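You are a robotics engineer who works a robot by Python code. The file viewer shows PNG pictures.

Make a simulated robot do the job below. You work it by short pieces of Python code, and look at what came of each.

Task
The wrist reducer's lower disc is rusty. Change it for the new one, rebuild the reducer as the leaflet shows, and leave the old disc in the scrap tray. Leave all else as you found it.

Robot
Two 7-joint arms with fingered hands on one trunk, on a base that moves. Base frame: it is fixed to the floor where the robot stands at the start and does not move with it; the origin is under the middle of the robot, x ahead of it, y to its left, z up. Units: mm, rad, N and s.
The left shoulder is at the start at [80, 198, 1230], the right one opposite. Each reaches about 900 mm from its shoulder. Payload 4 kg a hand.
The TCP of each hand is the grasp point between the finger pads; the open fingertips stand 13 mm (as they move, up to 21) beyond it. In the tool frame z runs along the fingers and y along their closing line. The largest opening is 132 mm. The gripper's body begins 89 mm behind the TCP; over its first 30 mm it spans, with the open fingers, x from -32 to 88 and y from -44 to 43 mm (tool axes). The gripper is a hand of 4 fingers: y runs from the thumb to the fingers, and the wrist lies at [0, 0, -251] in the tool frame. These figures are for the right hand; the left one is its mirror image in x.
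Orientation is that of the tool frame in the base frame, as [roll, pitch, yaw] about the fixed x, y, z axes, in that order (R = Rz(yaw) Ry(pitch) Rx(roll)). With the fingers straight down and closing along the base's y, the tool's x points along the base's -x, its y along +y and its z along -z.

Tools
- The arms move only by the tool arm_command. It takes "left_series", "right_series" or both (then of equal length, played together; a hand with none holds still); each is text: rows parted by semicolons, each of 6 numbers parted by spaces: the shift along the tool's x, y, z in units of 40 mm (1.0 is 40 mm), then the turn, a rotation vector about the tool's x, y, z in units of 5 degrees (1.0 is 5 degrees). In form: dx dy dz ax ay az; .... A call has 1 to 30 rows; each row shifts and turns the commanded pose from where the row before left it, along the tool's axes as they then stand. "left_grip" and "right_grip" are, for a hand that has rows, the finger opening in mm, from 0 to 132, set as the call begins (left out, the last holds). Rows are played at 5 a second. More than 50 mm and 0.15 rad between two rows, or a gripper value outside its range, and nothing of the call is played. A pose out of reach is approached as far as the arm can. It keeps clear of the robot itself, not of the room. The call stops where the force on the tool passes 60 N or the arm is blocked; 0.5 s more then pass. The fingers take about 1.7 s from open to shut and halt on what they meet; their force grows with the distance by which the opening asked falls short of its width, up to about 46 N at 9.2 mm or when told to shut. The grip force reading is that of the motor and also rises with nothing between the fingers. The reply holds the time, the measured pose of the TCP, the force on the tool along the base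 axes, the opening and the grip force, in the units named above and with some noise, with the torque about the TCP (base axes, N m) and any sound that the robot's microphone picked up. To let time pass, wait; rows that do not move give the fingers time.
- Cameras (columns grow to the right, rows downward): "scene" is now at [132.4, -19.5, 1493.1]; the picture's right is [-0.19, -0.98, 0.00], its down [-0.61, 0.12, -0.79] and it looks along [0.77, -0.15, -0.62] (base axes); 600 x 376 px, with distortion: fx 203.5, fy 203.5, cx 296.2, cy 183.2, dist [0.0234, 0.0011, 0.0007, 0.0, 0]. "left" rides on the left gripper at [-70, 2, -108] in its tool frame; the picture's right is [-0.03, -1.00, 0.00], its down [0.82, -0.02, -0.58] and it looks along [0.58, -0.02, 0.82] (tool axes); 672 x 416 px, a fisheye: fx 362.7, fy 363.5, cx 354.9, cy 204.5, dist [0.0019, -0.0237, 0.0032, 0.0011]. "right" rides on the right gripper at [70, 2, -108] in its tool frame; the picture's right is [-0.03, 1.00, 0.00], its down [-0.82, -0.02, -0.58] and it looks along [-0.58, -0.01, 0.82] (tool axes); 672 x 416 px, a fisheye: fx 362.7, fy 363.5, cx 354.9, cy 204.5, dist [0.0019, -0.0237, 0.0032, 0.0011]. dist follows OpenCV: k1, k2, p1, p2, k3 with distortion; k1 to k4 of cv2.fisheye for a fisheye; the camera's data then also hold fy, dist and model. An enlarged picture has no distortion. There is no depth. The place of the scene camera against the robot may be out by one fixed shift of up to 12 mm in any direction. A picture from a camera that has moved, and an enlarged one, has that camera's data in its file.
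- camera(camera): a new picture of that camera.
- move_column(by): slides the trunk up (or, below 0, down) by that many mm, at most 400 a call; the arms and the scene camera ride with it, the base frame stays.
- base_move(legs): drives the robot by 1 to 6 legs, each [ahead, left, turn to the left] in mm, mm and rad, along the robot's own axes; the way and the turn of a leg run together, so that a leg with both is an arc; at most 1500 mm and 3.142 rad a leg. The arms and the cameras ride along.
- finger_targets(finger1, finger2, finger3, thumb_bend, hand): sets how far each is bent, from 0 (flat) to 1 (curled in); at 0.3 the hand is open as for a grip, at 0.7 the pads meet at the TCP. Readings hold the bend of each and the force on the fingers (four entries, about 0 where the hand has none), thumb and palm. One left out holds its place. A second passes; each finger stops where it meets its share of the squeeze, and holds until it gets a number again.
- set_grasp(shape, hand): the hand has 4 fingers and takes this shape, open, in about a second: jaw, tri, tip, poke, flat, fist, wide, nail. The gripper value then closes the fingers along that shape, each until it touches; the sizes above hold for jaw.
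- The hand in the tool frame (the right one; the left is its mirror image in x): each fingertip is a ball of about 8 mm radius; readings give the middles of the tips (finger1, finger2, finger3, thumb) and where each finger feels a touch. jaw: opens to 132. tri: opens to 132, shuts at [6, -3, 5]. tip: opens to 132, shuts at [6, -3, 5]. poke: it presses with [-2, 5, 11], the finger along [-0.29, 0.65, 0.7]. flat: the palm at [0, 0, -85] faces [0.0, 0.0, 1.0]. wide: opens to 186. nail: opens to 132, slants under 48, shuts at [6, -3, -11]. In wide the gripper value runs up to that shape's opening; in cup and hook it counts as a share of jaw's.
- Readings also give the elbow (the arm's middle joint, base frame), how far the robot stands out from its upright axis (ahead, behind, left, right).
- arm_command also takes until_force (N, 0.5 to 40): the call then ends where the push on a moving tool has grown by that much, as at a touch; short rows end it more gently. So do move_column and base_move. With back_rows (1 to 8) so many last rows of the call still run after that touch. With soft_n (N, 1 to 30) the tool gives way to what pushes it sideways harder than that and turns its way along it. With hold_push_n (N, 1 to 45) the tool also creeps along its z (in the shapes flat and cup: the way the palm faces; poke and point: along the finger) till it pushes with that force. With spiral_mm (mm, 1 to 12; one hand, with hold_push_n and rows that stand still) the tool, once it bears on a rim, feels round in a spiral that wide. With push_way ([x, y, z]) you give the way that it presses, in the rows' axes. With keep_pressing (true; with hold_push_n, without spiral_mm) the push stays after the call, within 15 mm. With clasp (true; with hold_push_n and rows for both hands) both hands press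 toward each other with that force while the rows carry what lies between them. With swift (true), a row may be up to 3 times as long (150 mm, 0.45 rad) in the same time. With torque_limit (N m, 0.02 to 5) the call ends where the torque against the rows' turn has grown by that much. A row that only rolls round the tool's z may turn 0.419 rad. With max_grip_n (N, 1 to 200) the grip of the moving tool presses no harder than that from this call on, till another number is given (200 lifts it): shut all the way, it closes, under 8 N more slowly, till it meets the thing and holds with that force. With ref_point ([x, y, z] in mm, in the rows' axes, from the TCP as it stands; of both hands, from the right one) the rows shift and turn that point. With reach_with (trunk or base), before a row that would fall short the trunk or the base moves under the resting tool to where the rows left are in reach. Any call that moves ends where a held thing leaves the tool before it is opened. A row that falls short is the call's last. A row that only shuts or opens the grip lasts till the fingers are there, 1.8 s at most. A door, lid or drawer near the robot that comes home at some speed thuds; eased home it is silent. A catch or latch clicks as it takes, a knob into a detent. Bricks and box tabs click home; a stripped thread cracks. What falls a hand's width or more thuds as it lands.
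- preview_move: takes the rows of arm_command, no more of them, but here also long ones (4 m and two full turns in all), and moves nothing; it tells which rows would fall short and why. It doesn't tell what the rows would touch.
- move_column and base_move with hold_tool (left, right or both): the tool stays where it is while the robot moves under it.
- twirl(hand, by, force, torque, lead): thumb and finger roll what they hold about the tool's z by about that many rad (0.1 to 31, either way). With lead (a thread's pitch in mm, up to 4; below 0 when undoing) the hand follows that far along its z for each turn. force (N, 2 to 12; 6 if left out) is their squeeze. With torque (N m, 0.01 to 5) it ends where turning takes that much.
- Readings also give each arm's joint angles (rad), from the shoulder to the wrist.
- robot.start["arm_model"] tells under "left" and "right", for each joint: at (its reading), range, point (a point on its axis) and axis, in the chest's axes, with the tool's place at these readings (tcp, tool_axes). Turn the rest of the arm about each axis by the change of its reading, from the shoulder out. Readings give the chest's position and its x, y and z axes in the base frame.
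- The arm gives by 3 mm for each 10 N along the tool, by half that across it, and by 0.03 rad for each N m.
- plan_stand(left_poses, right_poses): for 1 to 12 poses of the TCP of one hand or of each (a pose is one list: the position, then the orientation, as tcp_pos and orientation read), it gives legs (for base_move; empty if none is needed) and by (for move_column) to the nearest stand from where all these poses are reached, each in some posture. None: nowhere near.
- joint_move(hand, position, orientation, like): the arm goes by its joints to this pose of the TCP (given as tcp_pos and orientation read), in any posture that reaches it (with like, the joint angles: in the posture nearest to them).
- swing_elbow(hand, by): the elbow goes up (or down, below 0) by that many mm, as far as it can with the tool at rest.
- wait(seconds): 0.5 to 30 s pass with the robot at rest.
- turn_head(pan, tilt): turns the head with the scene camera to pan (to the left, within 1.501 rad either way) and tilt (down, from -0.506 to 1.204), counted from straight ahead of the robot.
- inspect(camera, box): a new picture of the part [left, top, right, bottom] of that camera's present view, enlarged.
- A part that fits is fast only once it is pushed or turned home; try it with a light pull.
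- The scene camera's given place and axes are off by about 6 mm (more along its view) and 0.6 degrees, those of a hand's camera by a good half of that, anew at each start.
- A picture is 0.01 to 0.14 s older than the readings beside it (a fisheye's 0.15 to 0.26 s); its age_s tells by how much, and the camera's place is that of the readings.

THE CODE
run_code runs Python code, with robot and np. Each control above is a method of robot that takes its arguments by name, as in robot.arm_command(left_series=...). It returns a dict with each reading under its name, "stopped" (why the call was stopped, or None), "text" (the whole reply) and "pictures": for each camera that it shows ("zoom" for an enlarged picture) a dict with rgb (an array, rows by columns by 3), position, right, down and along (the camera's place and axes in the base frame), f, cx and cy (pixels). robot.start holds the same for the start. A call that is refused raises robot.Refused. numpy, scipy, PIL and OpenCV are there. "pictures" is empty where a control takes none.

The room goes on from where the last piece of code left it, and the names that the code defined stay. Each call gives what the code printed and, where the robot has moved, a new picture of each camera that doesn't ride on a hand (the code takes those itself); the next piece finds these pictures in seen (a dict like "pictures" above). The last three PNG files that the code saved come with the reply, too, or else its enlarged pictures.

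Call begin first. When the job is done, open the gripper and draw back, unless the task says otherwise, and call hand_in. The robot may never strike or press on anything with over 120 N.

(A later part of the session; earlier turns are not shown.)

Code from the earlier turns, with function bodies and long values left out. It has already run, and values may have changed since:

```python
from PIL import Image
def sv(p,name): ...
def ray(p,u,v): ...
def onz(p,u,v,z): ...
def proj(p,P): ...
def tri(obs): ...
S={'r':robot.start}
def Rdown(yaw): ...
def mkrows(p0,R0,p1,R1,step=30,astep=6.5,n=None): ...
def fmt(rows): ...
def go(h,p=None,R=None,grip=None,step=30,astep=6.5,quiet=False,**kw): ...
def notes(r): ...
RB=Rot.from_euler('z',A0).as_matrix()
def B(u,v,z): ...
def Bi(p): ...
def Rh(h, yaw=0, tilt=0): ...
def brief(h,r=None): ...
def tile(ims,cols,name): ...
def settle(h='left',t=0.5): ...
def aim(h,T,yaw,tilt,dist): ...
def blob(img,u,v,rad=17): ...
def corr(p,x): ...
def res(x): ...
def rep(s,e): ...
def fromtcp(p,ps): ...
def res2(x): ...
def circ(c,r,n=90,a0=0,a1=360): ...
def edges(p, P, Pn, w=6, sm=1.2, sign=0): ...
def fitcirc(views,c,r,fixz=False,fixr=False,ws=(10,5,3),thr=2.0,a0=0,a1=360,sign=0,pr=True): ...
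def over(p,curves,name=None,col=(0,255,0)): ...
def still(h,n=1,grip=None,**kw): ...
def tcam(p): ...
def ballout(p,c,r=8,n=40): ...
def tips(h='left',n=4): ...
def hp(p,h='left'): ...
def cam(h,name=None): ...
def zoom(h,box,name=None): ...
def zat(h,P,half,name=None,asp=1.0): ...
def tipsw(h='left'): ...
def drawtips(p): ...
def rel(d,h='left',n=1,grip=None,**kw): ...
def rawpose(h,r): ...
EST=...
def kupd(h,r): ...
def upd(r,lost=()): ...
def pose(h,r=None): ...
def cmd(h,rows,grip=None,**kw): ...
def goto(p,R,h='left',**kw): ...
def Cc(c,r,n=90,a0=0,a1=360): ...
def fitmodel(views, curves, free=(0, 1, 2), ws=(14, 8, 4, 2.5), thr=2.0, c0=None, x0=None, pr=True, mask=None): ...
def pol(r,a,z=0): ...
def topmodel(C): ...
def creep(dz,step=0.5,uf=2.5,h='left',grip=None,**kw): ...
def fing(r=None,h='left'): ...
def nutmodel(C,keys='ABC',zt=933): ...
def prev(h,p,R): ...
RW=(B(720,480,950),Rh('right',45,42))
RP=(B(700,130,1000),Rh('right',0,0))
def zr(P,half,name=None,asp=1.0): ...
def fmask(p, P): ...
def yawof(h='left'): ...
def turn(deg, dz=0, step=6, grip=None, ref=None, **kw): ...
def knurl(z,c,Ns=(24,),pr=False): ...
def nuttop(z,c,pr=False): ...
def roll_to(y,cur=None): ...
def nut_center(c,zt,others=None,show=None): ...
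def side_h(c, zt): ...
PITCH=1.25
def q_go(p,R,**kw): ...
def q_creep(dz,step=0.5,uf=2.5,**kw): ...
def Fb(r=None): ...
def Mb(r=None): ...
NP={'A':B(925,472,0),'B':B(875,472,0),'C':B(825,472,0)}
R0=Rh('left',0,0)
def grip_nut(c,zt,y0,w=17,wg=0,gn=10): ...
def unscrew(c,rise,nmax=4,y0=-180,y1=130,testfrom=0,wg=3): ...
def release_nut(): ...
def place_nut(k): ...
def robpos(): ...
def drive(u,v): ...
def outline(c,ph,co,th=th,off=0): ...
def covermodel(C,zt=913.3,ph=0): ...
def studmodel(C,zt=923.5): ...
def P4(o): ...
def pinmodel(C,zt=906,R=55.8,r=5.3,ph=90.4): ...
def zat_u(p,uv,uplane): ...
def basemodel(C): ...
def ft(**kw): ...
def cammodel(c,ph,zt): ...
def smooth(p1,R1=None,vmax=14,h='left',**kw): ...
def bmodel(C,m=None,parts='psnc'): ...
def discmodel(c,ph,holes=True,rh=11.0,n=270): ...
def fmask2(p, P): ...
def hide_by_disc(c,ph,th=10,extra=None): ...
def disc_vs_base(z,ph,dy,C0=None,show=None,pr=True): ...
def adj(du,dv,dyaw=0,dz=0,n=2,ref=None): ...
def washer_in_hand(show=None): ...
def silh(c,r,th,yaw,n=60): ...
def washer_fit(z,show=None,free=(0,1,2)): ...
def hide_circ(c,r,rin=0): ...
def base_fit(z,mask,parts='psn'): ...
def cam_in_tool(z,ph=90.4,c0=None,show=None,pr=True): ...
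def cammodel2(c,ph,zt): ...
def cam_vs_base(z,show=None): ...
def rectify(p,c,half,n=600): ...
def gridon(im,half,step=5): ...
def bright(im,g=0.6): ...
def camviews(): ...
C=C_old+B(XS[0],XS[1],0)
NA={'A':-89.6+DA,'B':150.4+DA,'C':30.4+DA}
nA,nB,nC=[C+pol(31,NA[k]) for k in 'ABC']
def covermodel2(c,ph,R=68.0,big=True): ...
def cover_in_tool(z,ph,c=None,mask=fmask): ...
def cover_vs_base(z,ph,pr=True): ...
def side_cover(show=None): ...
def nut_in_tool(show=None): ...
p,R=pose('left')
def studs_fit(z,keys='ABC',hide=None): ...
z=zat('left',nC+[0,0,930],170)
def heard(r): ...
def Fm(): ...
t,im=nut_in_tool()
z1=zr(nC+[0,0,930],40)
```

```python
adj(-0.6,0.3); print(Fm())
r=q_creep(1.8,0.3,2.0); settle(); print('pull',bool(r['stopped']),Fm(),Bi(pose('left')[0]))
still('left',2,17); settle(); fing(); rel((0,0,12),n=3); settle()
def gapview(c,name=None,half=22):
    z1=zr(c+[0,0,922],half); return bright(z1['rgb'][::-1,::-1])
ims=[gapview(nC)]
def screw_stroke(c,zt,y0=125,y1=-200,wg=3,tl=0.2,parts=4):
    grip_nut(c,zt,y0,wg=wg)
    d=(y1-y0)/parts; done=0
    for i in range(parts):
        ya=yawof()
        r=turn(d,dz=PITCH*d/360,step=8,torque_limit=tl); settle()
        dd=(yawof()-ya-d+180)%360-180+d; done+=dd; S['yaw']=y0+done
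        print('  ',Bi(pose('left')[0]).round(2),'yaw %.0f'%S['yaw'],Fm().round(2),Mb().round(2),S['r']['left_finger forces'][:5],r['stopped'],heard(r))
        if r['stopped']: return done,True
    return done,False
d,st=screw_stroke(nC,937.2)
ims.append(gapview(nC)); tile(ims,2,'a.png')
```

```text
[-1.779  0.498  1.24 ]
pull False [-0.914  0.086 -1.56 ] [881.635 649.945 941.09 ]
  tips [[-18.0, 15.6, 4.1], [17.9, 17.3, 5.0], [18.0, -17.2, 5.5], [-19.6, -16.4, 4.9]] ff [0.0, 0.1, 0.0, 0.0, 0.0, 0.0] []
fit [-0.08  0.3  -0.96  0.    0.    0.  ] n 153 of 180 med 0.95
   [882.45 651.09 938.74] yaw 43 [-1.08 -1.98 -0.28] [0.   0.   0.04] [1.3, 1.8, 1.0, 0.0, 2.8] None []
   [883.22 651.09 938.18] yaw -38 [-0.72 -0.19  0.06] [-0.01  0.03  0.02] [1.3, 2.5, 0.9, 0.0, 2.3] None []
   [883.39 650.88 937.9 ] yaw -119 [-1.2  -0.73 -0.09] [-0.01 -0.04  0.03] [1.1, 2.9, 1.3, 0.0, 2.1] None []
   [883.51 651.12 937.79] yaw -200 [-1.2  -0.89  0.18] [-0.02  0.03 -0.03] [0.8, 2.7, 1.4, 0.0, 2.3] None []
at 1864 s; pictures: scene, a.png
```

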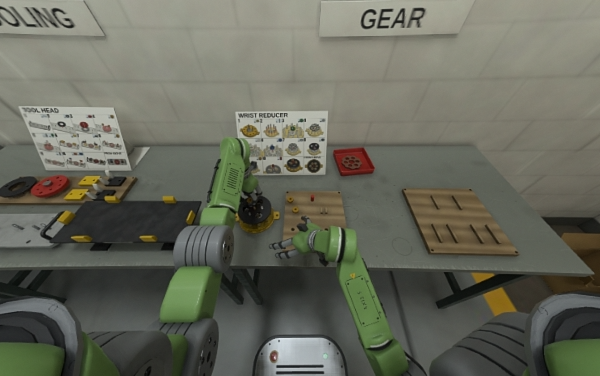

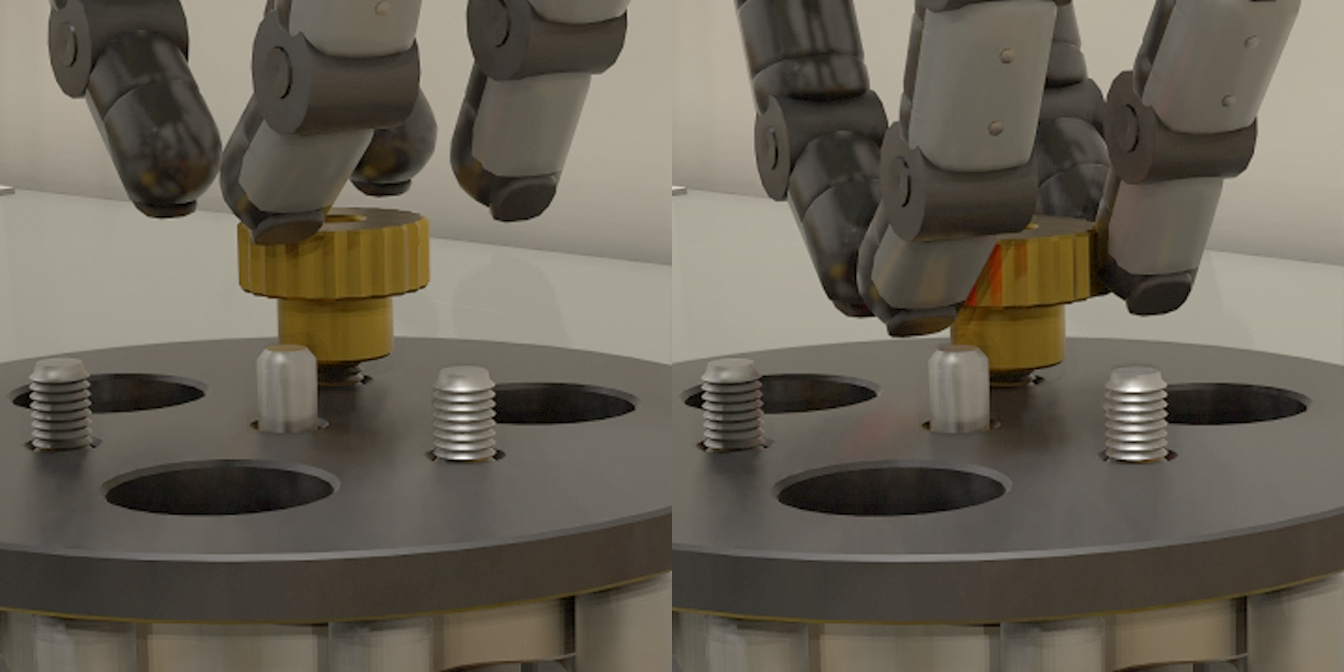

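```python
def letgo():
    still('left',2,17); settle()
    if max(S['r']['left_finger forces'][:5])>0.6: fing()
    r=rel((0,0,12),n=4); settle()
letgo(); ims=[gapview(nC)]
zt=936.0
for k in range(2):
    d,st=screw_stroke(nC,zt); zt+=PITCH*d/360
    letgo(); ims.append(gapview(nC))
    if st: break
tile([i[180:480,150:560] for i in ims],3,'a.png'); print(zt)
```

```text
fit [ 0.24  0.13 -1.04  0.    0.    0.  ] n 151 of 180 med 1.12
   [882.41 650.29 936.94] yaw 44 [2.19 1.89 0.58] [ 0.01 -0.01 -0.01] [1.7, 4.1, 2.2, 0.0, 1.3] None []
   [882.18 650.02 936.62] yaw -37 [ 0.38 -0.17  0.14] [-0.05 -0.01  0.  ] [2.5, 2.8, 2.3, 0.0, 2.2] None []
   [882.06 650.09 936.74] yaw -119 [-0.11  2.3  -0.09] [ 0.03 -0.06  0.01] [1.8, 1.6, 1.0, 0.0, 3.2] None []
   [882.1  649.95 936.61] yaw -200 [-0.77  2.19  0.03] [0.   0.   0.03] [1.4, 3.0, 1.3, 0.0, 2.1] None []
fit [-0.25  0.25 -0.3   0.    0.    0.  ] n 158 of 180 med 0.88
   [882.64 650.8  936.3 ] yaw 44 [-1.06 -0.47  0.04] [0.02 0.   0.  ] [2.1, 1.7, 1.5, 0.0, 1.7] None []
   [882.69 650.61 936.25] yaw -38 [-0.65  0.97 -0.15] [0.01 0.01 0.  ] [1.9, 1.4, 1.3, 0.1, 2.1] None []
   [882.13 651.24 936.29] yaw -119 [-0.8  -0.17 -0.17] [ 0.01 -0.02  0.07] [1.6, 2.1, 1.4, 0.0, 1.5] None []
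   [882.12 651.77 936.25] yaw -200 [-1.51  0.01 -0.21] [-0.04 -0.01  0.03] [1.8, 2.1, 1.6, 0.0, 1.5] None []
933.7424236225495
at 1919 s; pictures: scene, a.png
```

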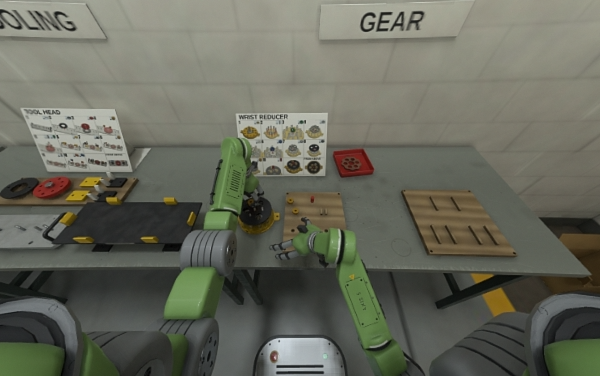

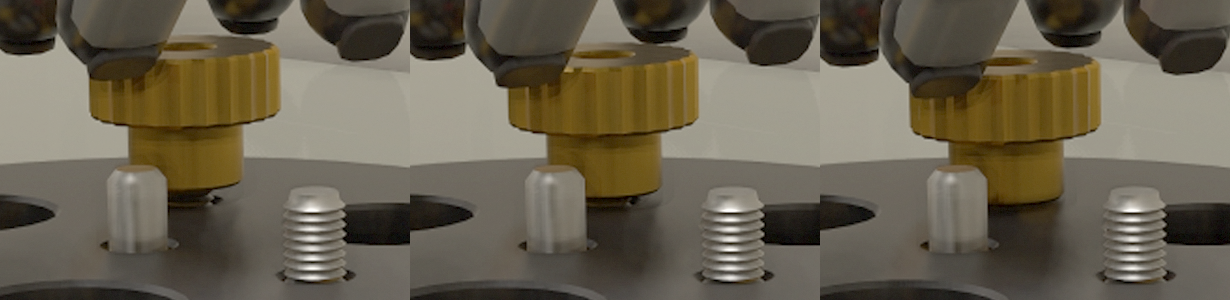

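```python
def Mz(n=3):
    return np.mean([Mb(settle())[2] for k in range(n)])
grip_nut(nC,933.6,125,wg=2); fing()
for i in range(10):
    r=turn(-32,dz=-PITCH*32/360,step=6,torque_limit=0.2); m1=Mb(r)[2]; m=Mz(2); S['yaw']=(yawof()+205)%360-205
    print('  ',Bi(pose('left')[0]).round(2),'yaw %.0f'%S['yaw'],Fm().round(2),'Mz %.3f %.3f'%(m1,m),S['r']['left_finger forces'][:5],r['stopped'],heard(r))
    if r['stopped'] or m>0.06: break
t,im=nut_in_tool()
tile([gapview(nC),im],2,'a.png')
```

```text
fit [-0.43  0.88 -0.78  0.    0.    0.  ] n 159 of 180 med 0.98
  tips [[-17.5, 5.7, 5.0], [17.5, 6.1, 5.3], [17.8, -4.7, 5.2], [-19.3, -5.2, 4.3]] ff [11.5, 11.0, 11.6, 0.1, 0.0, 0.1] ['left_touch: [[-15.4, 2.1, 5.0], [15.9, 1.1, 5.2], [15.4, -2.1, 5.2], -]']
   [881.92 650.87 934.62] yaw 93 [2.56 2.4  0.14] Mz 0.000 0.040 [0.1, 12.4, 12.2, 0.0, 0.0] None []
   [881.82 650.61 934.05] yaw 61 [-0.45 -0.6  -0.3 ] Mz 0.030 0.020 [0.0, 0.0, 0.0, 0.1, 0.0] None []
   [881.82 650.61 933.94] yaw 29 [ 3.18 -1.26 -0.25] Mz 0.030 0.035 [0.0, 13.0, 12.9, 0.0, 0.0] None []
   [881.82 650.61 933.83] yaw -3 [ 2.59 -2.7   0.06] Mz 0.020 -0.010 [0.0, 13.4, 13.3, 0.0, 0.1] None []
   [881.82 650.61 933.72] yaw -35 [ 0.03 -2.57 -0.15] Mz 0.030 0.030 [0.0, 0.0, 0.0, 0.0, 0.1] None []
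   [881.57 650.13 933.5 ] yaw -67 [ 2.38 -3.03  0.06] Mz 0.000 0.030 [0.0, 0.0, 14.9, 0.0, 0.0] None []
   [881.57 650.13 933.39] yaw -99 [-0.78 -3.09  0.08] Mz 0.060 0.045 [0.0, 0.1, 14.6, 0.0, 0.0] None []
   [881.22 650.42 933.14] yaw -131 [-4.59 -1.62  0.07] Mz 0.090 0.035 [0.0, 0.1, 0.1, 0.0, 0.0] None []
   [881.45 650.9  933.9 ] yaw -163 [-4.29 -1.3   0.01] Mz 0.140 0.105 [0.0, 21.0, 0.1, 0.0, 0.1] None []
nut in tool [-1.13 -0.93  1.6 ]
at 1954 s; pictures: scene, a.png
```

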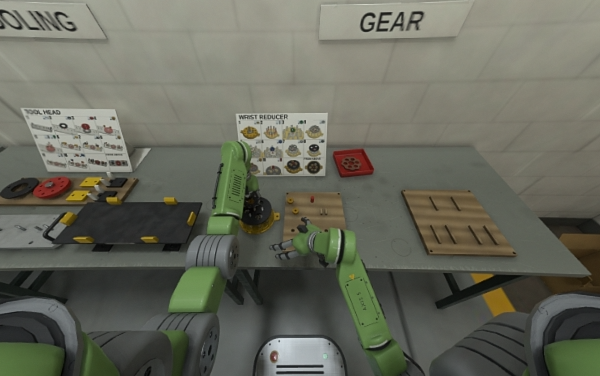

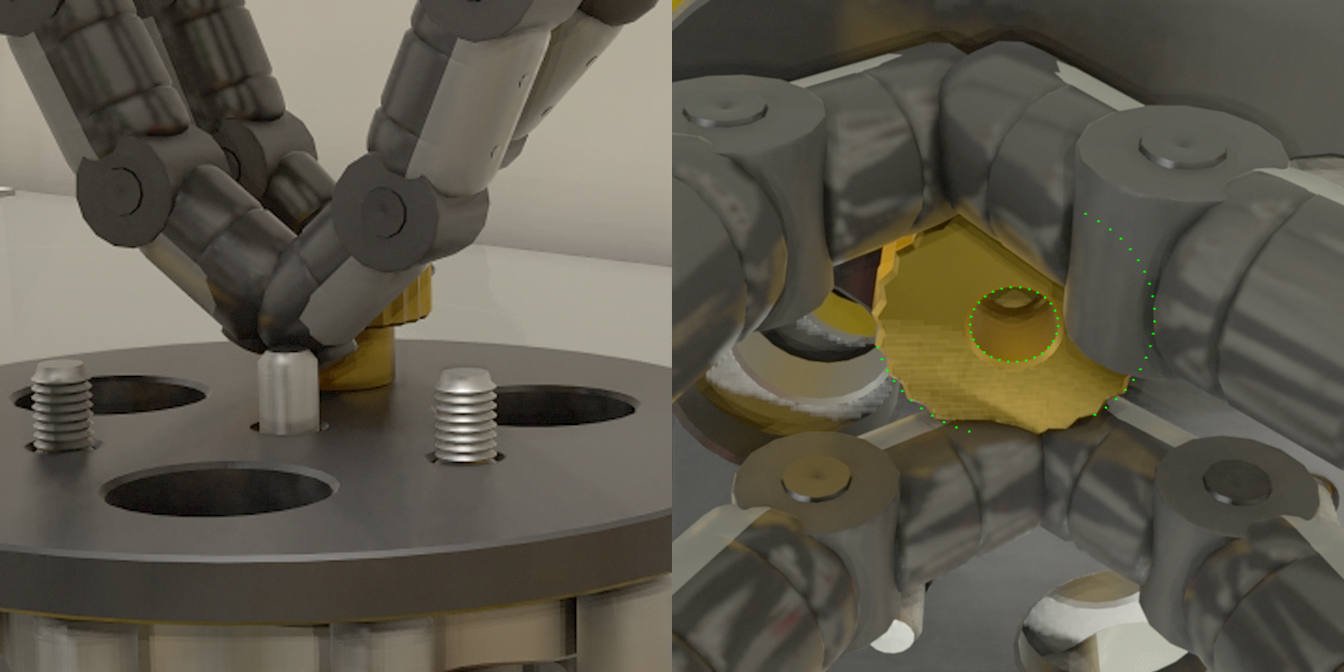

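```python
for i in range(7):
    r=turn(-4,step=2,torque_limit=0.3); m1=Mb(r)[2]; m=Mz(3); S['yaw']=(yawof()+205)%360-205
    print('  ',Bi(pose('left')[0]).round(2),'yaw %.0f'%S['yaw'],Fm().round(2),'Mz %.3f %.3f'%(m1,m),S['r']['left_fingertips'],r['stopped'],heard(r))
    if r['stopped'] or m>0.2: break
t,im=nut_in_tool()
tile([gapview(nC),im],2,'a.png')
```

```text
[881.56 651.25 934.33] yaw -167 [-4.09  0.88 -0.09] Mz 0.100 0.090 [[-17.6, 7.2, 5.3], [19.1, -0.1, 3.1], [18.0, -7.3, 5.6], [-19.9, 0.8, 1.7]] None []
   [881.69 651.42 934.66] yaw -171 [-3.86  0.26  0.18] Mz 0.120 0.090 [[-17.3, 7.8, 7.0], [19.1, -0.1, 3.1], [17.5, -6.8, 7.4], [-19.9, 1.9, 3.2]] None []
   [881.67 651.79 935.07] yaw -175 [-0.6   0.74  0.01] Mz 0.150 0.160 [[-17.3, 7.8, 7.0], [19.1, -0.1, 3.1], [17.2, -8.1, 7.3], [-20.1, 1.1, 1.8]] None []
   [881.7  651.98 935.38] yaw -179 [-0.12  2.15  0.16] Mz 0.200 0.187 [[-17.3, 7.8, 7.0], [17.9, 0.7, 3.0], [17.2, -8.1, 7.3], [-19.7, 1.9, 2.7]] None []
   [881.7  651.98 935.38] yaw -183 [-0.61  2.5   2.02] Mz 0.190 0.197 [[-17.3, 7.8, 7.0], [17.9, -0.8, 3.0], [17.2, -8.1, 7.3], [-19.7, 1.9, 2.7]] None []
   [881.7  651.98 935.38] yaw -187 [1.49 2.36 0.54] Mz 0.230 0.220 [[-17.3, 7.8, 7.0], [17.9, -0.8, 3.0], [17.2, -8.1, 7.3], [-19.7, 1.9, 2.7]] None []
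nut in tool [ 5.44 -0.91 11.76]
at 1968 s; pictures: scene, a.png
```

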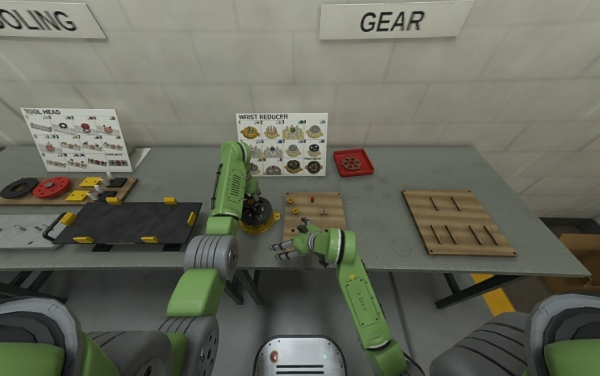

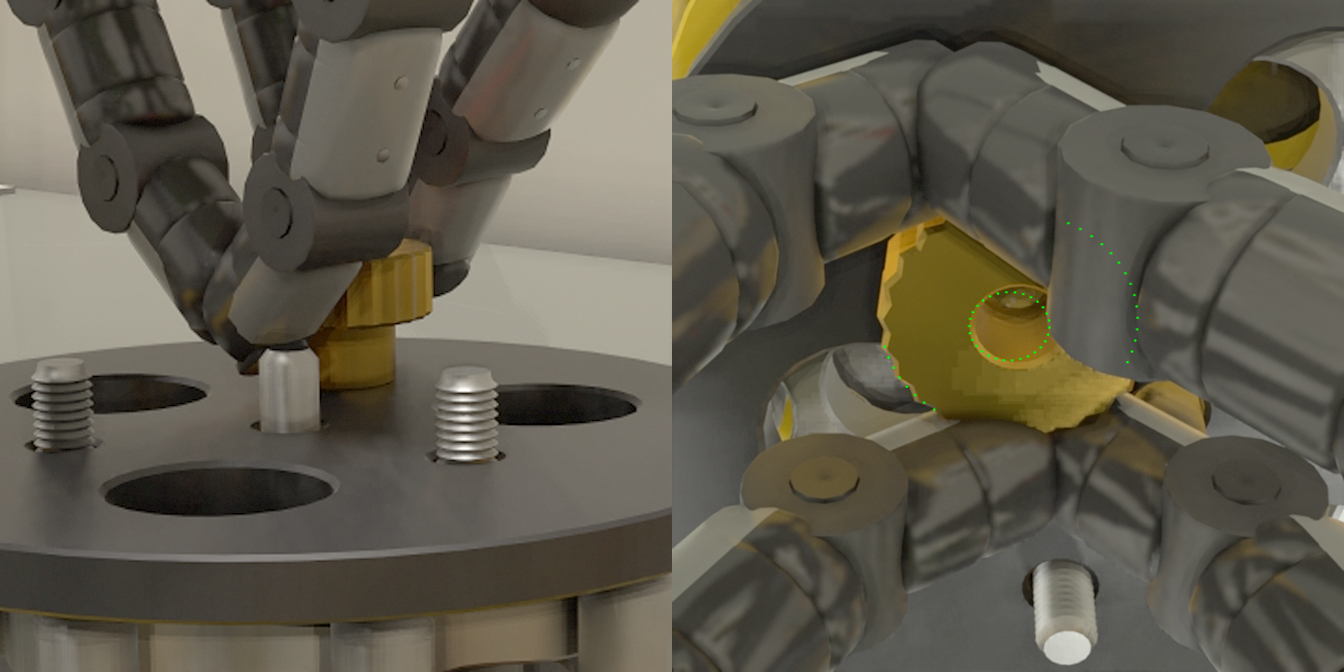

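```python
for i in range(4):
    r=turn(4,step=2); m=Mz(2); S['yaw']=(yawof()+205)%360-205
    print('yaw %.0f Mz %.3f'%(S['yaw'],m),Fm())
    if m<0.08: break
still('left',3,9); settle(); print(Fm(),Mb()); fing()
r=q_creep(2.5,0.5,4); print(bool(r['stopped']))
still('left',2,17); settle(); print(Fm()); fing()
r=q_creep(14,1,4); settle(); brief('left')
z=zat('left',nC+[0,0,933],90)
tile([gapview(nC),bright(z['rgb'])],2,'a.png')
```

```text
yaw -183 Mz 0.125 [-0.571  1.722  1.19 ]
yaw -179 Mz 0.070 [-0.861  0.341  2.07 ]
[-1.359 16.129  3.65 ] [-0.014 -0.084  0.23 ]
  tips [[-17.7, 11.5, 6.1], [17.8, 13.1, 6.0], [18.2, -14.0, 5.9], [-18.9, -9.5, 3.9]] ff [0.2, 0.0, 12.9, 0.1, 20.2, 0.0] ['left_touch: [-, -, [13.2, -13.2, 5.7], [-12.9, -15.1, 2.2]]']
False
[-1.248  6.44   0.09 ]
  tips [[-17.3, 4.9, 1.3], [17.5, 4.1, 0.3], [17.8, -9.0, 3.5], [-18.8, -7.8, 2.2]] ff [0.1, 0.1, 9.6, 0.1, 8.4, 0.1] ['left_touch: [-, -, [14.5, -8.3, 3.0], [-15.0, -8.2, 1.3]]']
left uvz [881.656 655.683 936.57 ] yaw -178.4 z [ 0.011  0.012 -1.   ] F [-0.12  -0.431  2.8  ] M [-0.043 -0.039 -0.01 ] w 15.5 gf 1.5 stop None
    ['stops so far: 1']
at 1979 s; pictures: scene, a.png
```

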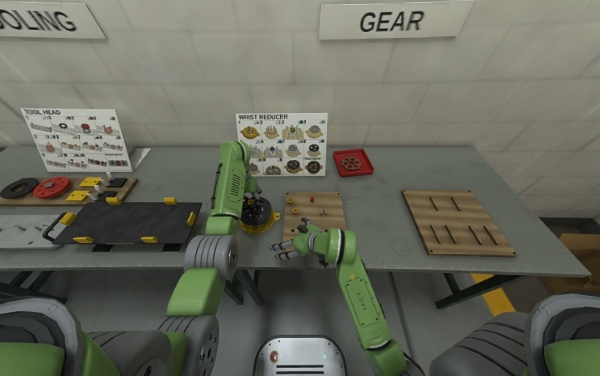

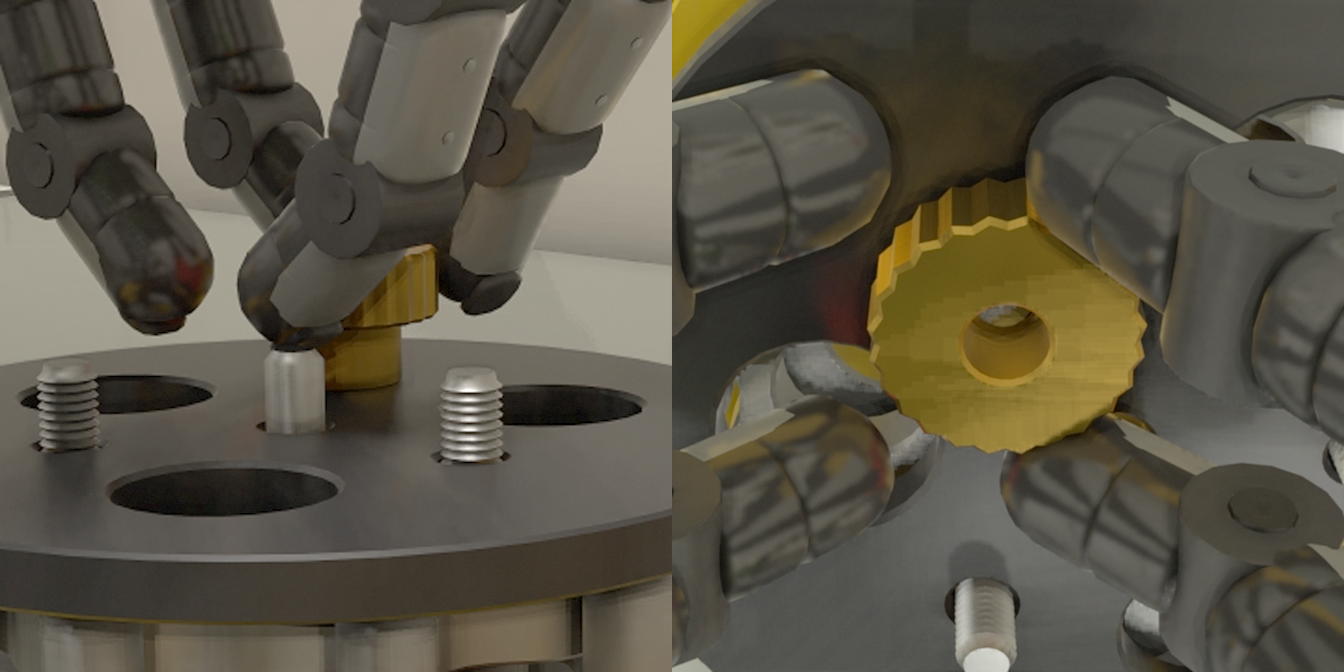

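```python
settle(); fing(); print(Fm(),S['r']['left_bend'])
rel((0,-1.5,0.8),n=3); settle(); fing(); print(Fm())
rel((0,-1.0,1.2),n=3); settle(); fing(); print(Fm())
r=q_creep(12,1,4); settle(); brief('left'); fing()
z=zat('left',nC+[0,0,933],150)
tile([gapview(nC),bright(z['rgb'])],2,'a.png')
```

```text
tips [[-18.1, 14.9, 4.2], [17.9, 14.6, 4.5], [17.8, -14.3, 5.7], [-18.8, -14.2, 4.1]] ff [0.0, 0.0, 1.7, 0.0, 1.8, 0.1] ['left_touch: [-, -, [13.2, -11.1, 5.4], [-12.9, -12.6, 4.2]]']
[ 0.686 -0.905  1.69 ] [0.66, 0.66, 0.66, 0.65]
  tips [[-17.7, 13.3, 5.6], [18.5, 13.1, 5.3], [18.3, -14.2, 5.1], [-19.3, -15.6, 5.2]] ff [0.0, 0.1, 0.7, 0.0, 0.6, 0.1] ['left_touch: [-, -, [12.4, -11.1, 5.1], [-13.1, -10.5, 3.6]]']
[-0.176  0.067  0.19 ]
  tips [[-17.7, 9.4, 3.8], [18.0, 9.2, 5.1], [17.9, -12.6, 4.7], [-18.7, -13.6, 5.2]] ff [0.1, 0.0, 0.9, 0.0, 0.9, 0.0] ['left_touch: [-, -, [11.9, -9.5, 4.8], [-12.5, -9.9, 4.4]]']
[ 0.233 -0.984 -0.28 ]
left uvz [882.084 654.067 949.721] yaw -178.4 z [ 0.011  0.013 -1.   ] F [ 1.039 -0.103 -0.7  ] M [0.006 0.022 0.01 ] w 17.6 gf 0.0 stop None
    ['stops so far: 1']
  tips [[-17.9, 15.9, 5.0], [18.8, 16.9, 4.5], [18.1, -17.0, 5.0], [-18.1, -16.1, 4.9]] ff [0.0, 0.0, 0.1, 0.0, 0.1, 0.1] []
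at 1986 s; pictures: scene, a.png
```

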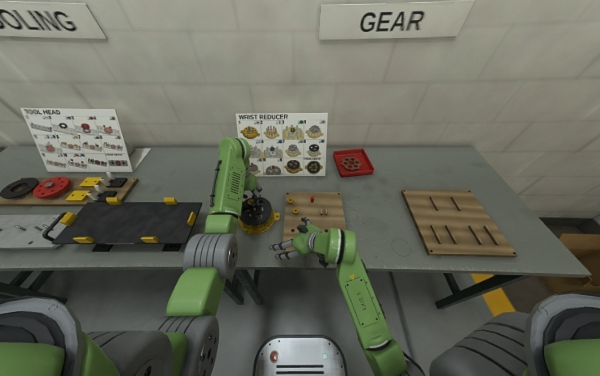

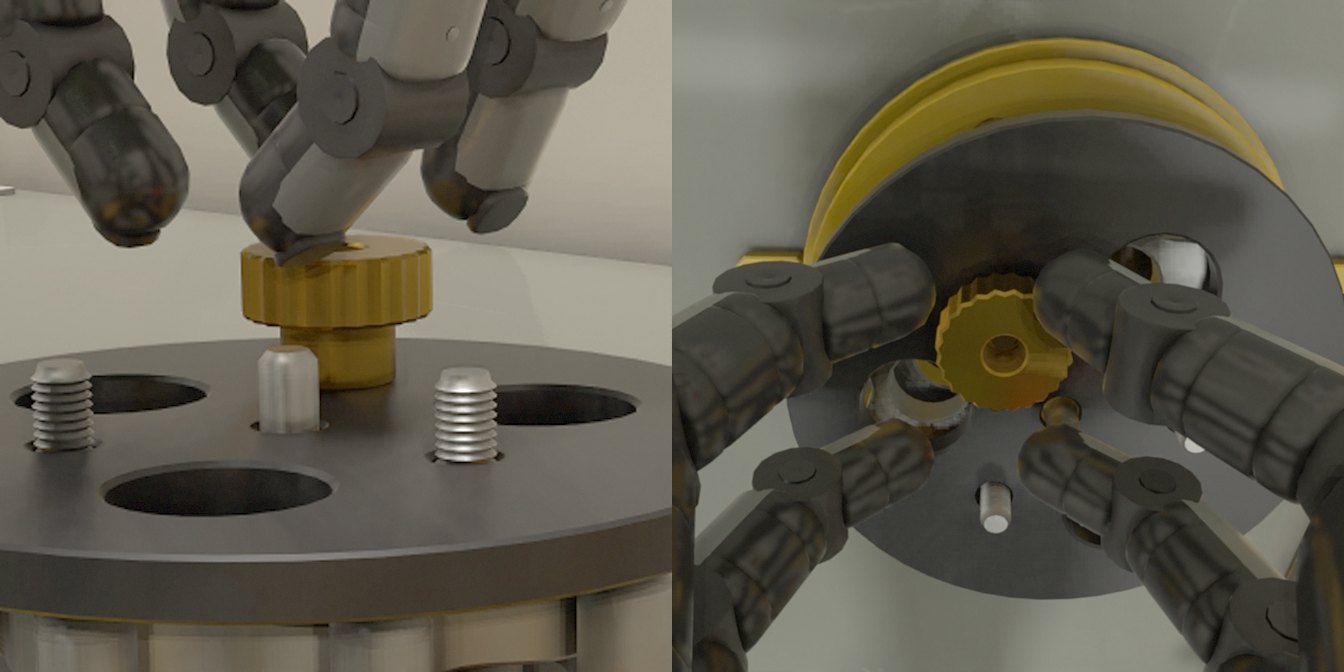

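```python
goto(nC+[0,0,968],Rh('left',-178.4,0)); S['yaw']=-178.4; roll_to(0); settle()
r=go('right',RP[0]+B(0,10,0),RP[1],step=14,astep=3.5)
def fetch_nut(k,dest):
    cN=NP[k]*[1,1,0]
    goto(cN+[0,0,968],R0); q_go(cN+[0,0,915],R0); S['yaw']=0; settle()
    grip_nut(cN,888.3,0,wg=3); brief('left'); fing()
    q_creep(4,0.5,4); q_creep(12,1,4); settle(); fing()
    return nut_in_tool()
t,im=fetch_nut('B',nB); Image.fromarray(im).save('a.png')
```

```text
left uvz [881.019 651.246 968.161] yaw -178.4 z [-0.     0.001 -1.   ] F [ 0.371 -0.335  0.6  ] M [ 0.008  0.012 -0.03 ] w 17.6 gf 0.0 stop None
    ['stops so far: 1']
right uvz [ 700.531  140.494 1000.166] yaw 0.2 z [-0.002  0.001 -1.   ] F [-0.036  0.706 -0.2  ] M [ 0.041 -0.002  0.   ] w 131.8 gf 0.0 stop None
    ['stops so far: 1']
left uvz [867.894 470.828 969.327] yaw -0.0 z [ 0.004 -0.001 -1.   ] F [ 0.505 -1.022  0.4  ] M [-0.012  0.008  0.02 ] w 17.7 gf 0.1 stop None
    ['stops so far: 1']
fit [-0.05 -0.42  1.42  0.    0.    0.  ] n 142 of 180 med 1.55
left uvz [868.808 470.261 889.651] yaw -0.0 z [ 0.001  0.    -1.   ] F [-0.098 -0.019  0.5  ] M [0.035 0.027 0.02 ] w 1.8 gf 1.0 stop None
    ['stops so far: 1']
  tips [[-18.0, 6.9, 4.1], [17.9, 6.4, 5.4], [18.4, -7.2, 5.1], [-19.7, -7.7, 4.3]] ff [3.3, 3.2, 3.1, 0.0, 2.4, 0.0] ['left_touch: [[-12.3, 5.5, 4.0], [13.2, 3.3, 4.7], [14.4, -3.6, 5.4], [-14.0, -4.7, 4.6]]']
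  tips [[-17.7, 7.9, 5.3], [18.3, 8.0, 5.3], [18.0, -8.1, 5.6], [-19.7, -7.7, 4.3]] ff [1.8, 1.4, 3.1, 0.1, 2.5, 0.0] ['left_touch: [[-11.4, 5.9, 4.8], [12.5, 5.2, 5.6], [13.0, -6.3, 4.5], [-12.6, -5.9, 5.6]]']
nut in tool [ 0.12 -0.52  1.1 ]
at 2012 s; pictures: scene, a.png
```

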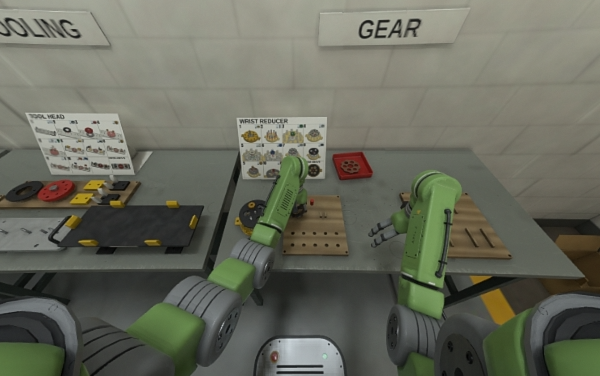

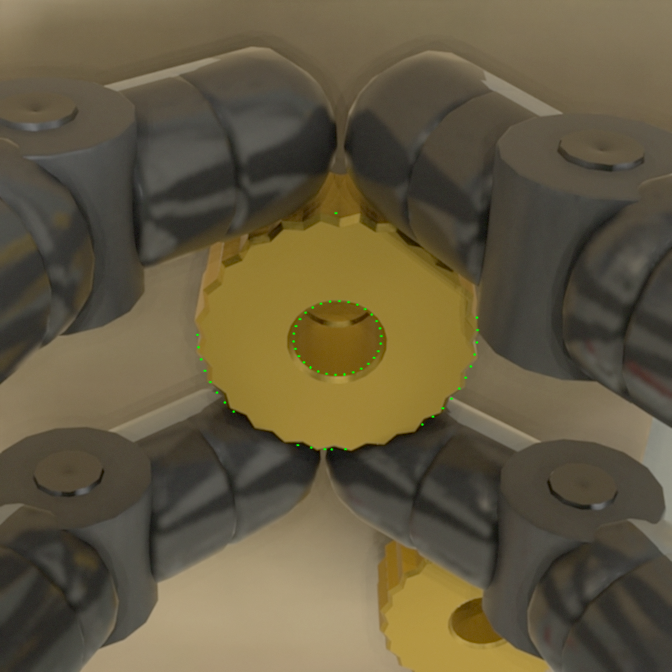

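```python
print(S['r']['chest position'],S['r']['left_elbow'],S['r']['right_elbow'])
p,R=pose('left'); smooth(p+[0,0,60],R,vmax=10)
cz=S['r']['chest position'][2]; print(cz)
if cz<1320:
    r=robot.move_column(by=float(1345-cz),hold_tool='both')
    for h in EST: EST[h]['v']+=4; EST[h]['vr']+=1e-5
    upd(r); settle(); print(S['r']['chest position'],S['r']['left_elbow'],S['r']['right_elbow']); brief('left'); brief('right'); fing()
```

```text
[369.6, 387.4, 1357.3] [674.2, 452.5, 1114.9] [463.8, 148.6, 1138.8]
left uvz [868.694 470.138 965.7  ] yaw -0.0 z [ 0.001  0.    -1.   ] F [-0.371  0.335 -0.7  ] M [-0.018 -0.014  0.02 ] w 1.0 gf 1.5 stop None
    ['stops so far: 1']
1357.3
at 2015 s; pictures: scene
```

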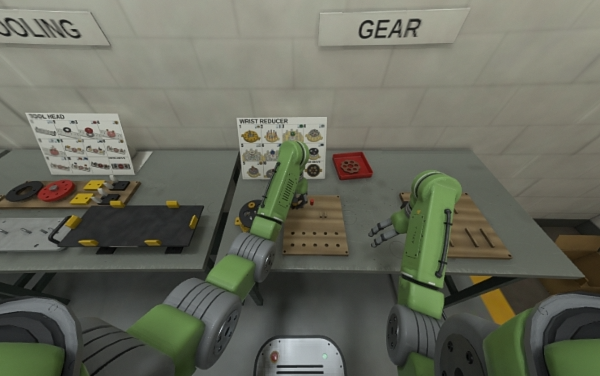

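```python
def over_stud(n_,keys):
    smooth(n_+[0,0,966],R0,vmax=16)
    S['yaw']=0; roll_to(125); settle(); fing()
    r=go('right',RW[0],RW[1],step=12,astep=3); settle()
    smooth(n_+[0,0,949],Rh('left',125,0),vmax=4)
    z=zat('left',n_+[0,0,930],190)
    tp,tR=z['tcp']; m=hide_circ(tp-[0,0,8],15)
    M=[Cc(C+[0,0,923.6],2.8,24)]+[Cc(C+pol(31,NA[k],924.1),2.95,24) for k in keys]+[k for k in nutmodel(C,''.join(k for k in 'ABC' if k not in keys))]+[Cc(C+[0,0,912.8],68,180)]
    x,cv=fitmodel(z,M,free=(0,1,2),c0=C,mask=m,ws=(10,6,4,3),thr=1.2)
    im=over(dict(z,rgb=bright(z['rgb'])),[k[m(z,k)] for k in cv if m(z,k).any()])
    t,_=nut_in_tool(); tp,tR=z['tcp']
    print('nut - stud',Bi(tp+tR@t-n_-B(x[0],x[1],0)).round(2))
    z1=zr(n_+[0,0,930],30)
    tile([bright(z1['rgb'][::-1,::-1]),im],2,'a.png')
over_stud(nB,'AB')
```

```text
left uvz [827.928 648.988 965.521] yaw 0.1 z [-0.001 -0.002 -1.   ] F [ 0.316  0.469 -1.4  ] M [-0.047 -0.019 -0.01 ] w 1.0 gf 0.8 stop None
    ['stops so far: 1']
  tips [[-17.7, 7.9, 5.3], [18.3, 8.0, 5.3], [18.0, -8.1, 5.6], [-19.7, -7.7, 4.3]] ff [1.7, 1.3, 3.0, 0.0, 2.5, 0.0] ['left_touch: [[-12.1, 5.4, 4.8], [11.8, 4.7, 4.8], [13.1, -6.0, 4.5], [-13.9, -5.6, 4.7]]']
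right uvz [719.015 480.672 950.336] yaw 45.0 z [ 0.477  0.452 -0.754] F [-0.785 -0.153  0.2  ] M [ 0.012 -0.008  0.01 ] w 131.8 gf 0.1 stop None
    ['stops so far: 1']
left uvz [828.45  647.999 948.547] yaw 125.1 z [ 0.001  0.    -1.   ] F [ 0.845  0.369 -0.9  ] M [ 0.031 -0.004  0.01 ] w 1.0 gf 1.2 stop None
    ['stops so far: 1']
fit [ 0.04  0.88 -0.94  0.    0.    0.  ] n 165 of 332 med 0.26
nut in tool [ 0.4  -0.48  1.35]
nut - stud [ -0.68  -0.91 947.2 ]
at 2031 s; pictures: scene, a.png
```

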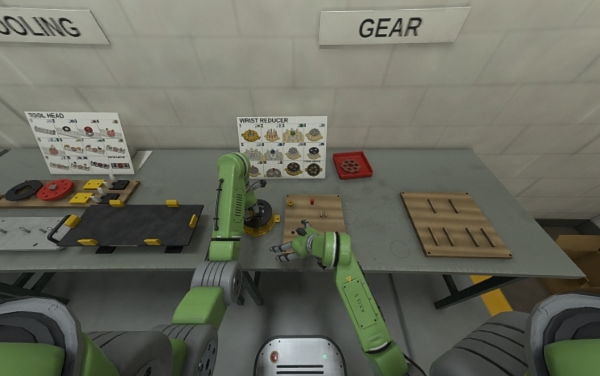

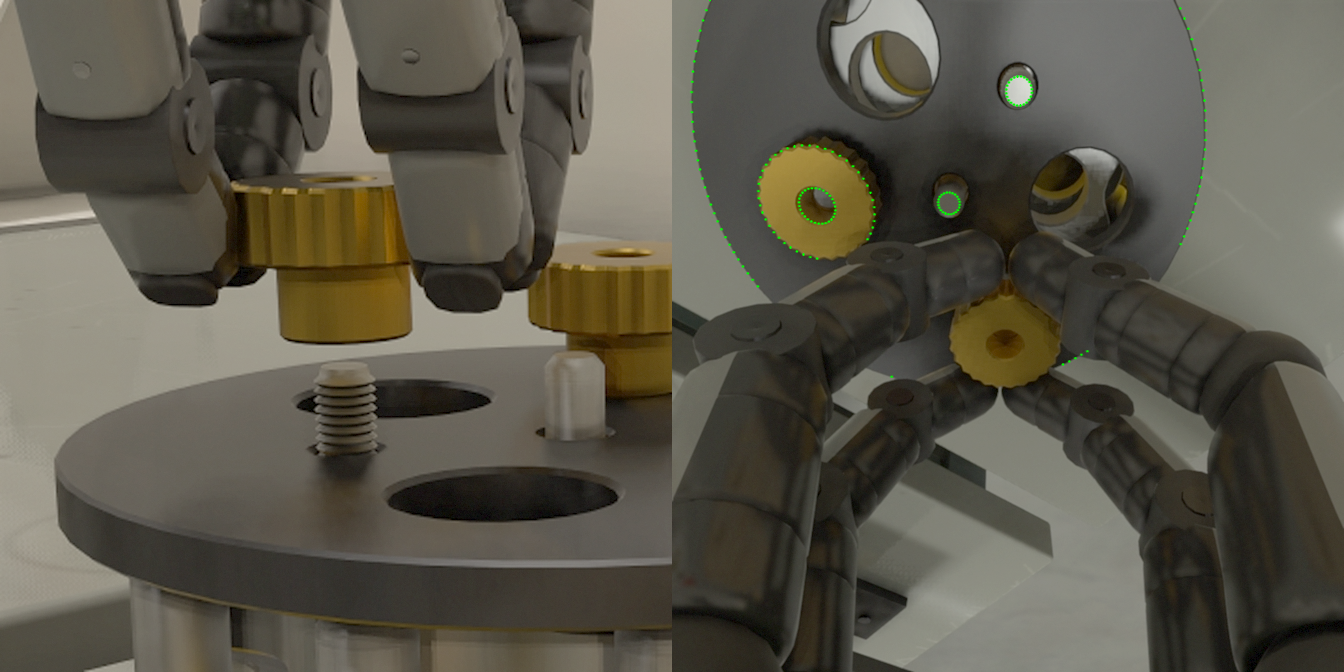

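```python
def start_nut(n_):
    for i in range(9):
        r=q_creep(-1.5 if i<5 else -0.5,0.3,2.5); settle(); f=Fm()
        print(Bi(pose('left')[0]).round(2),f.round(2),S['r']['left_finger forces'],bool(r['stopped']))
        if f[2]>0.8 or np.hypot(*f[:2])>2.5: break
    return f
adj(0.75,0.85)
f=start_nut(nB)
t,im=nut_in_tool()
tile([gapview(nB),im],2,'a.png')
```

```text
[829.3  648.48 946.59] [-0.34  0.09 -0.18] [1.5, 1.2, 3.0, 0.0, 2.5, 0.1] False
[829.18 648.23 945.28] [-0.42  0.21 -0.42] [1.7, 1.4, 3.0, 0.0, 2.5, 0.1] False
[829.29 648.05 943.92] [-0.01  0.43 -0.33] [1.7, 1.3, 3.0, 0.0, 2.6, 0.1] False
[829.39 647.92 942.34] [ 0.08  0.52 -0.55] [1.7, 1.3, 3.0, 0.1, 2.4, 0.0] False
[829.45 647.85 940.91] [-0.23  0.35 -1.08] [1.7, 1.3, 2.9, 0.0, 2.5, 0.1] False
[829.45 647.85 940.41] [ 0.1   0.22 -0.47] [1.7, 1.2, 3.0, 0.1, 2.5, 0.1] False
[829.33 647.8  939.99] [-0.    0.27 -0.6 ] [1.7, 1.3, 2.9, 0.1, 2.6, 0.0] False
[829.25 648.01 939.47] [-0.53  0.07 -0.58] [1.7, 1.3, 2.9, 0.1, 2.6, 0.1] False
[829.14 648.08 938.88] [ 0.03  0.97 -0.43] [1.6, 1.3, 3.1, 0.0, 2.2, 0.1] False
nut in tool [ 0.35 -0.42  1.39]
at 2046 s; pictures: scene, a.png
```

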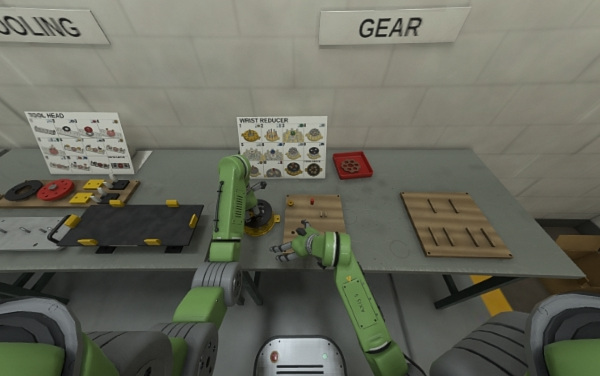

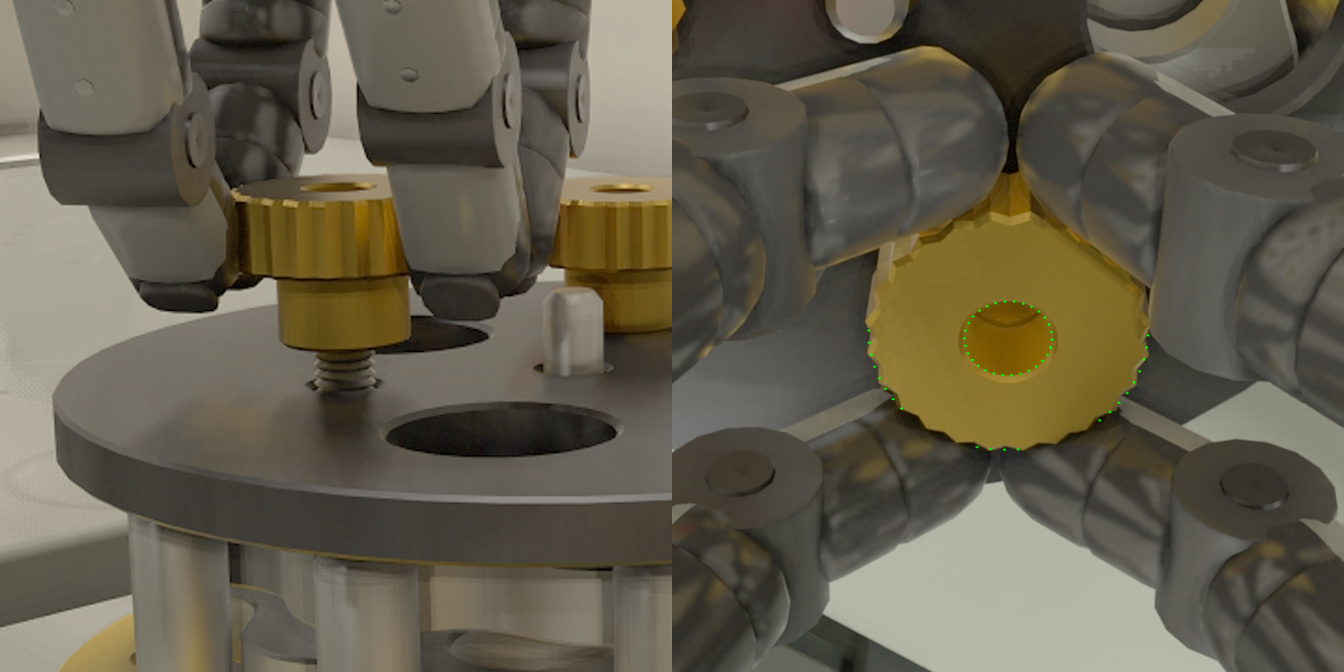

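```python
def first_turn(n_):
    for i in range(8):
        r=rel((0,0,-0.3)); settle(); fm=Fm()
        print(Bi(pose('left')[0]).round(2),fm.round(2),S['r']['left_finger forces'])
        if fm[2]>1.0: break
    for i in range(4):
        r=turn(-81,dz=-PITCH*81/360,step=8,torque_limit=0.2); S['yaw']-=81; settle()
        print(Bi(pose('left')[0]).round(2),'yaw %.0f'%yawof(),Fm().round(2),Mb().round(2),S['r']['left_finger forces'],r['stopped'],heard(r))
        if r['stopped']: return False
        f=Fm()
        if np.hypot(*f[:2])>1.5: adj(*np.clip(f[:2]*0.2,-.6,.6))
    r=q_creep(1.8,0.3,2.0); settle(); print('pull',bool(r['stopped']),Fm(),Bi(pose('left')[0]))
    return Fm()[2]<-1.0
ims=[gapview(nB)]
ok=first_turn(nB); print(ok)
ims.append(gapview(nB)); tile(ims,2,'a.png')
```

```text
[829.03 648.13 938.81] [-0.56  2.03 -0.61] [1.4, 1.9, 3.2, 0.0, 1.9, 0.1]
[829.03 648.13 938.51] [-0.18  2.11 -0.43] [1.5, 2.1, 3.5, 0.1, 1.8, 0.0]
[829.03 648.13 938.21] [ 0.05  2.67 -1.05] [1.5, 1.9, 3.4, 0.0, 1.8, 0.0]
[829.03 648.13 937.91] [-0.06  2.26 -0.88] [1.5, 2.0, 3.4, 0.0, 1.8, 0.1]
[829.03 648.13 937.61] [-0.26  0.42  1.38] [1.6, 1.5, 3.1, 0.0, 2.3, 0.0]
[828.9  648.35 937.6 ] yaw 44 [ 0.21  0.03 -0.65] [0.01 0.01 0.03] [1.6, 2.3, 1.5, 0.1, 2.3, 0.0] None []
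[829.07 648.55 937.67] yaw -37 [-1.69 -0.34 -0.56] [0.01 0.02 0.02] [1.9, 2.1, 1.3, 0.1, 2.4, 0.0] None []
[828.61 648.55 937.78] yaw -118 [ 0.33 -0.53 -0.73] [-0.02 -0.    0.03] [1.2, 2.2, 1.7, 0.0, 2.3, 0.1] None []
[828.78 648.6  937.56] yaw 161 [-0.04  0.04 -0.4 ] [0.   0.04 0.03] [1.5, 2.2, 1.6, 0.0, 2.3, 0.0] None []
pull True [-0.639  0.609 -1.23 ] [828.899 648.528 937.811]
True
at 2065 s; pictures: scene, a.png
```

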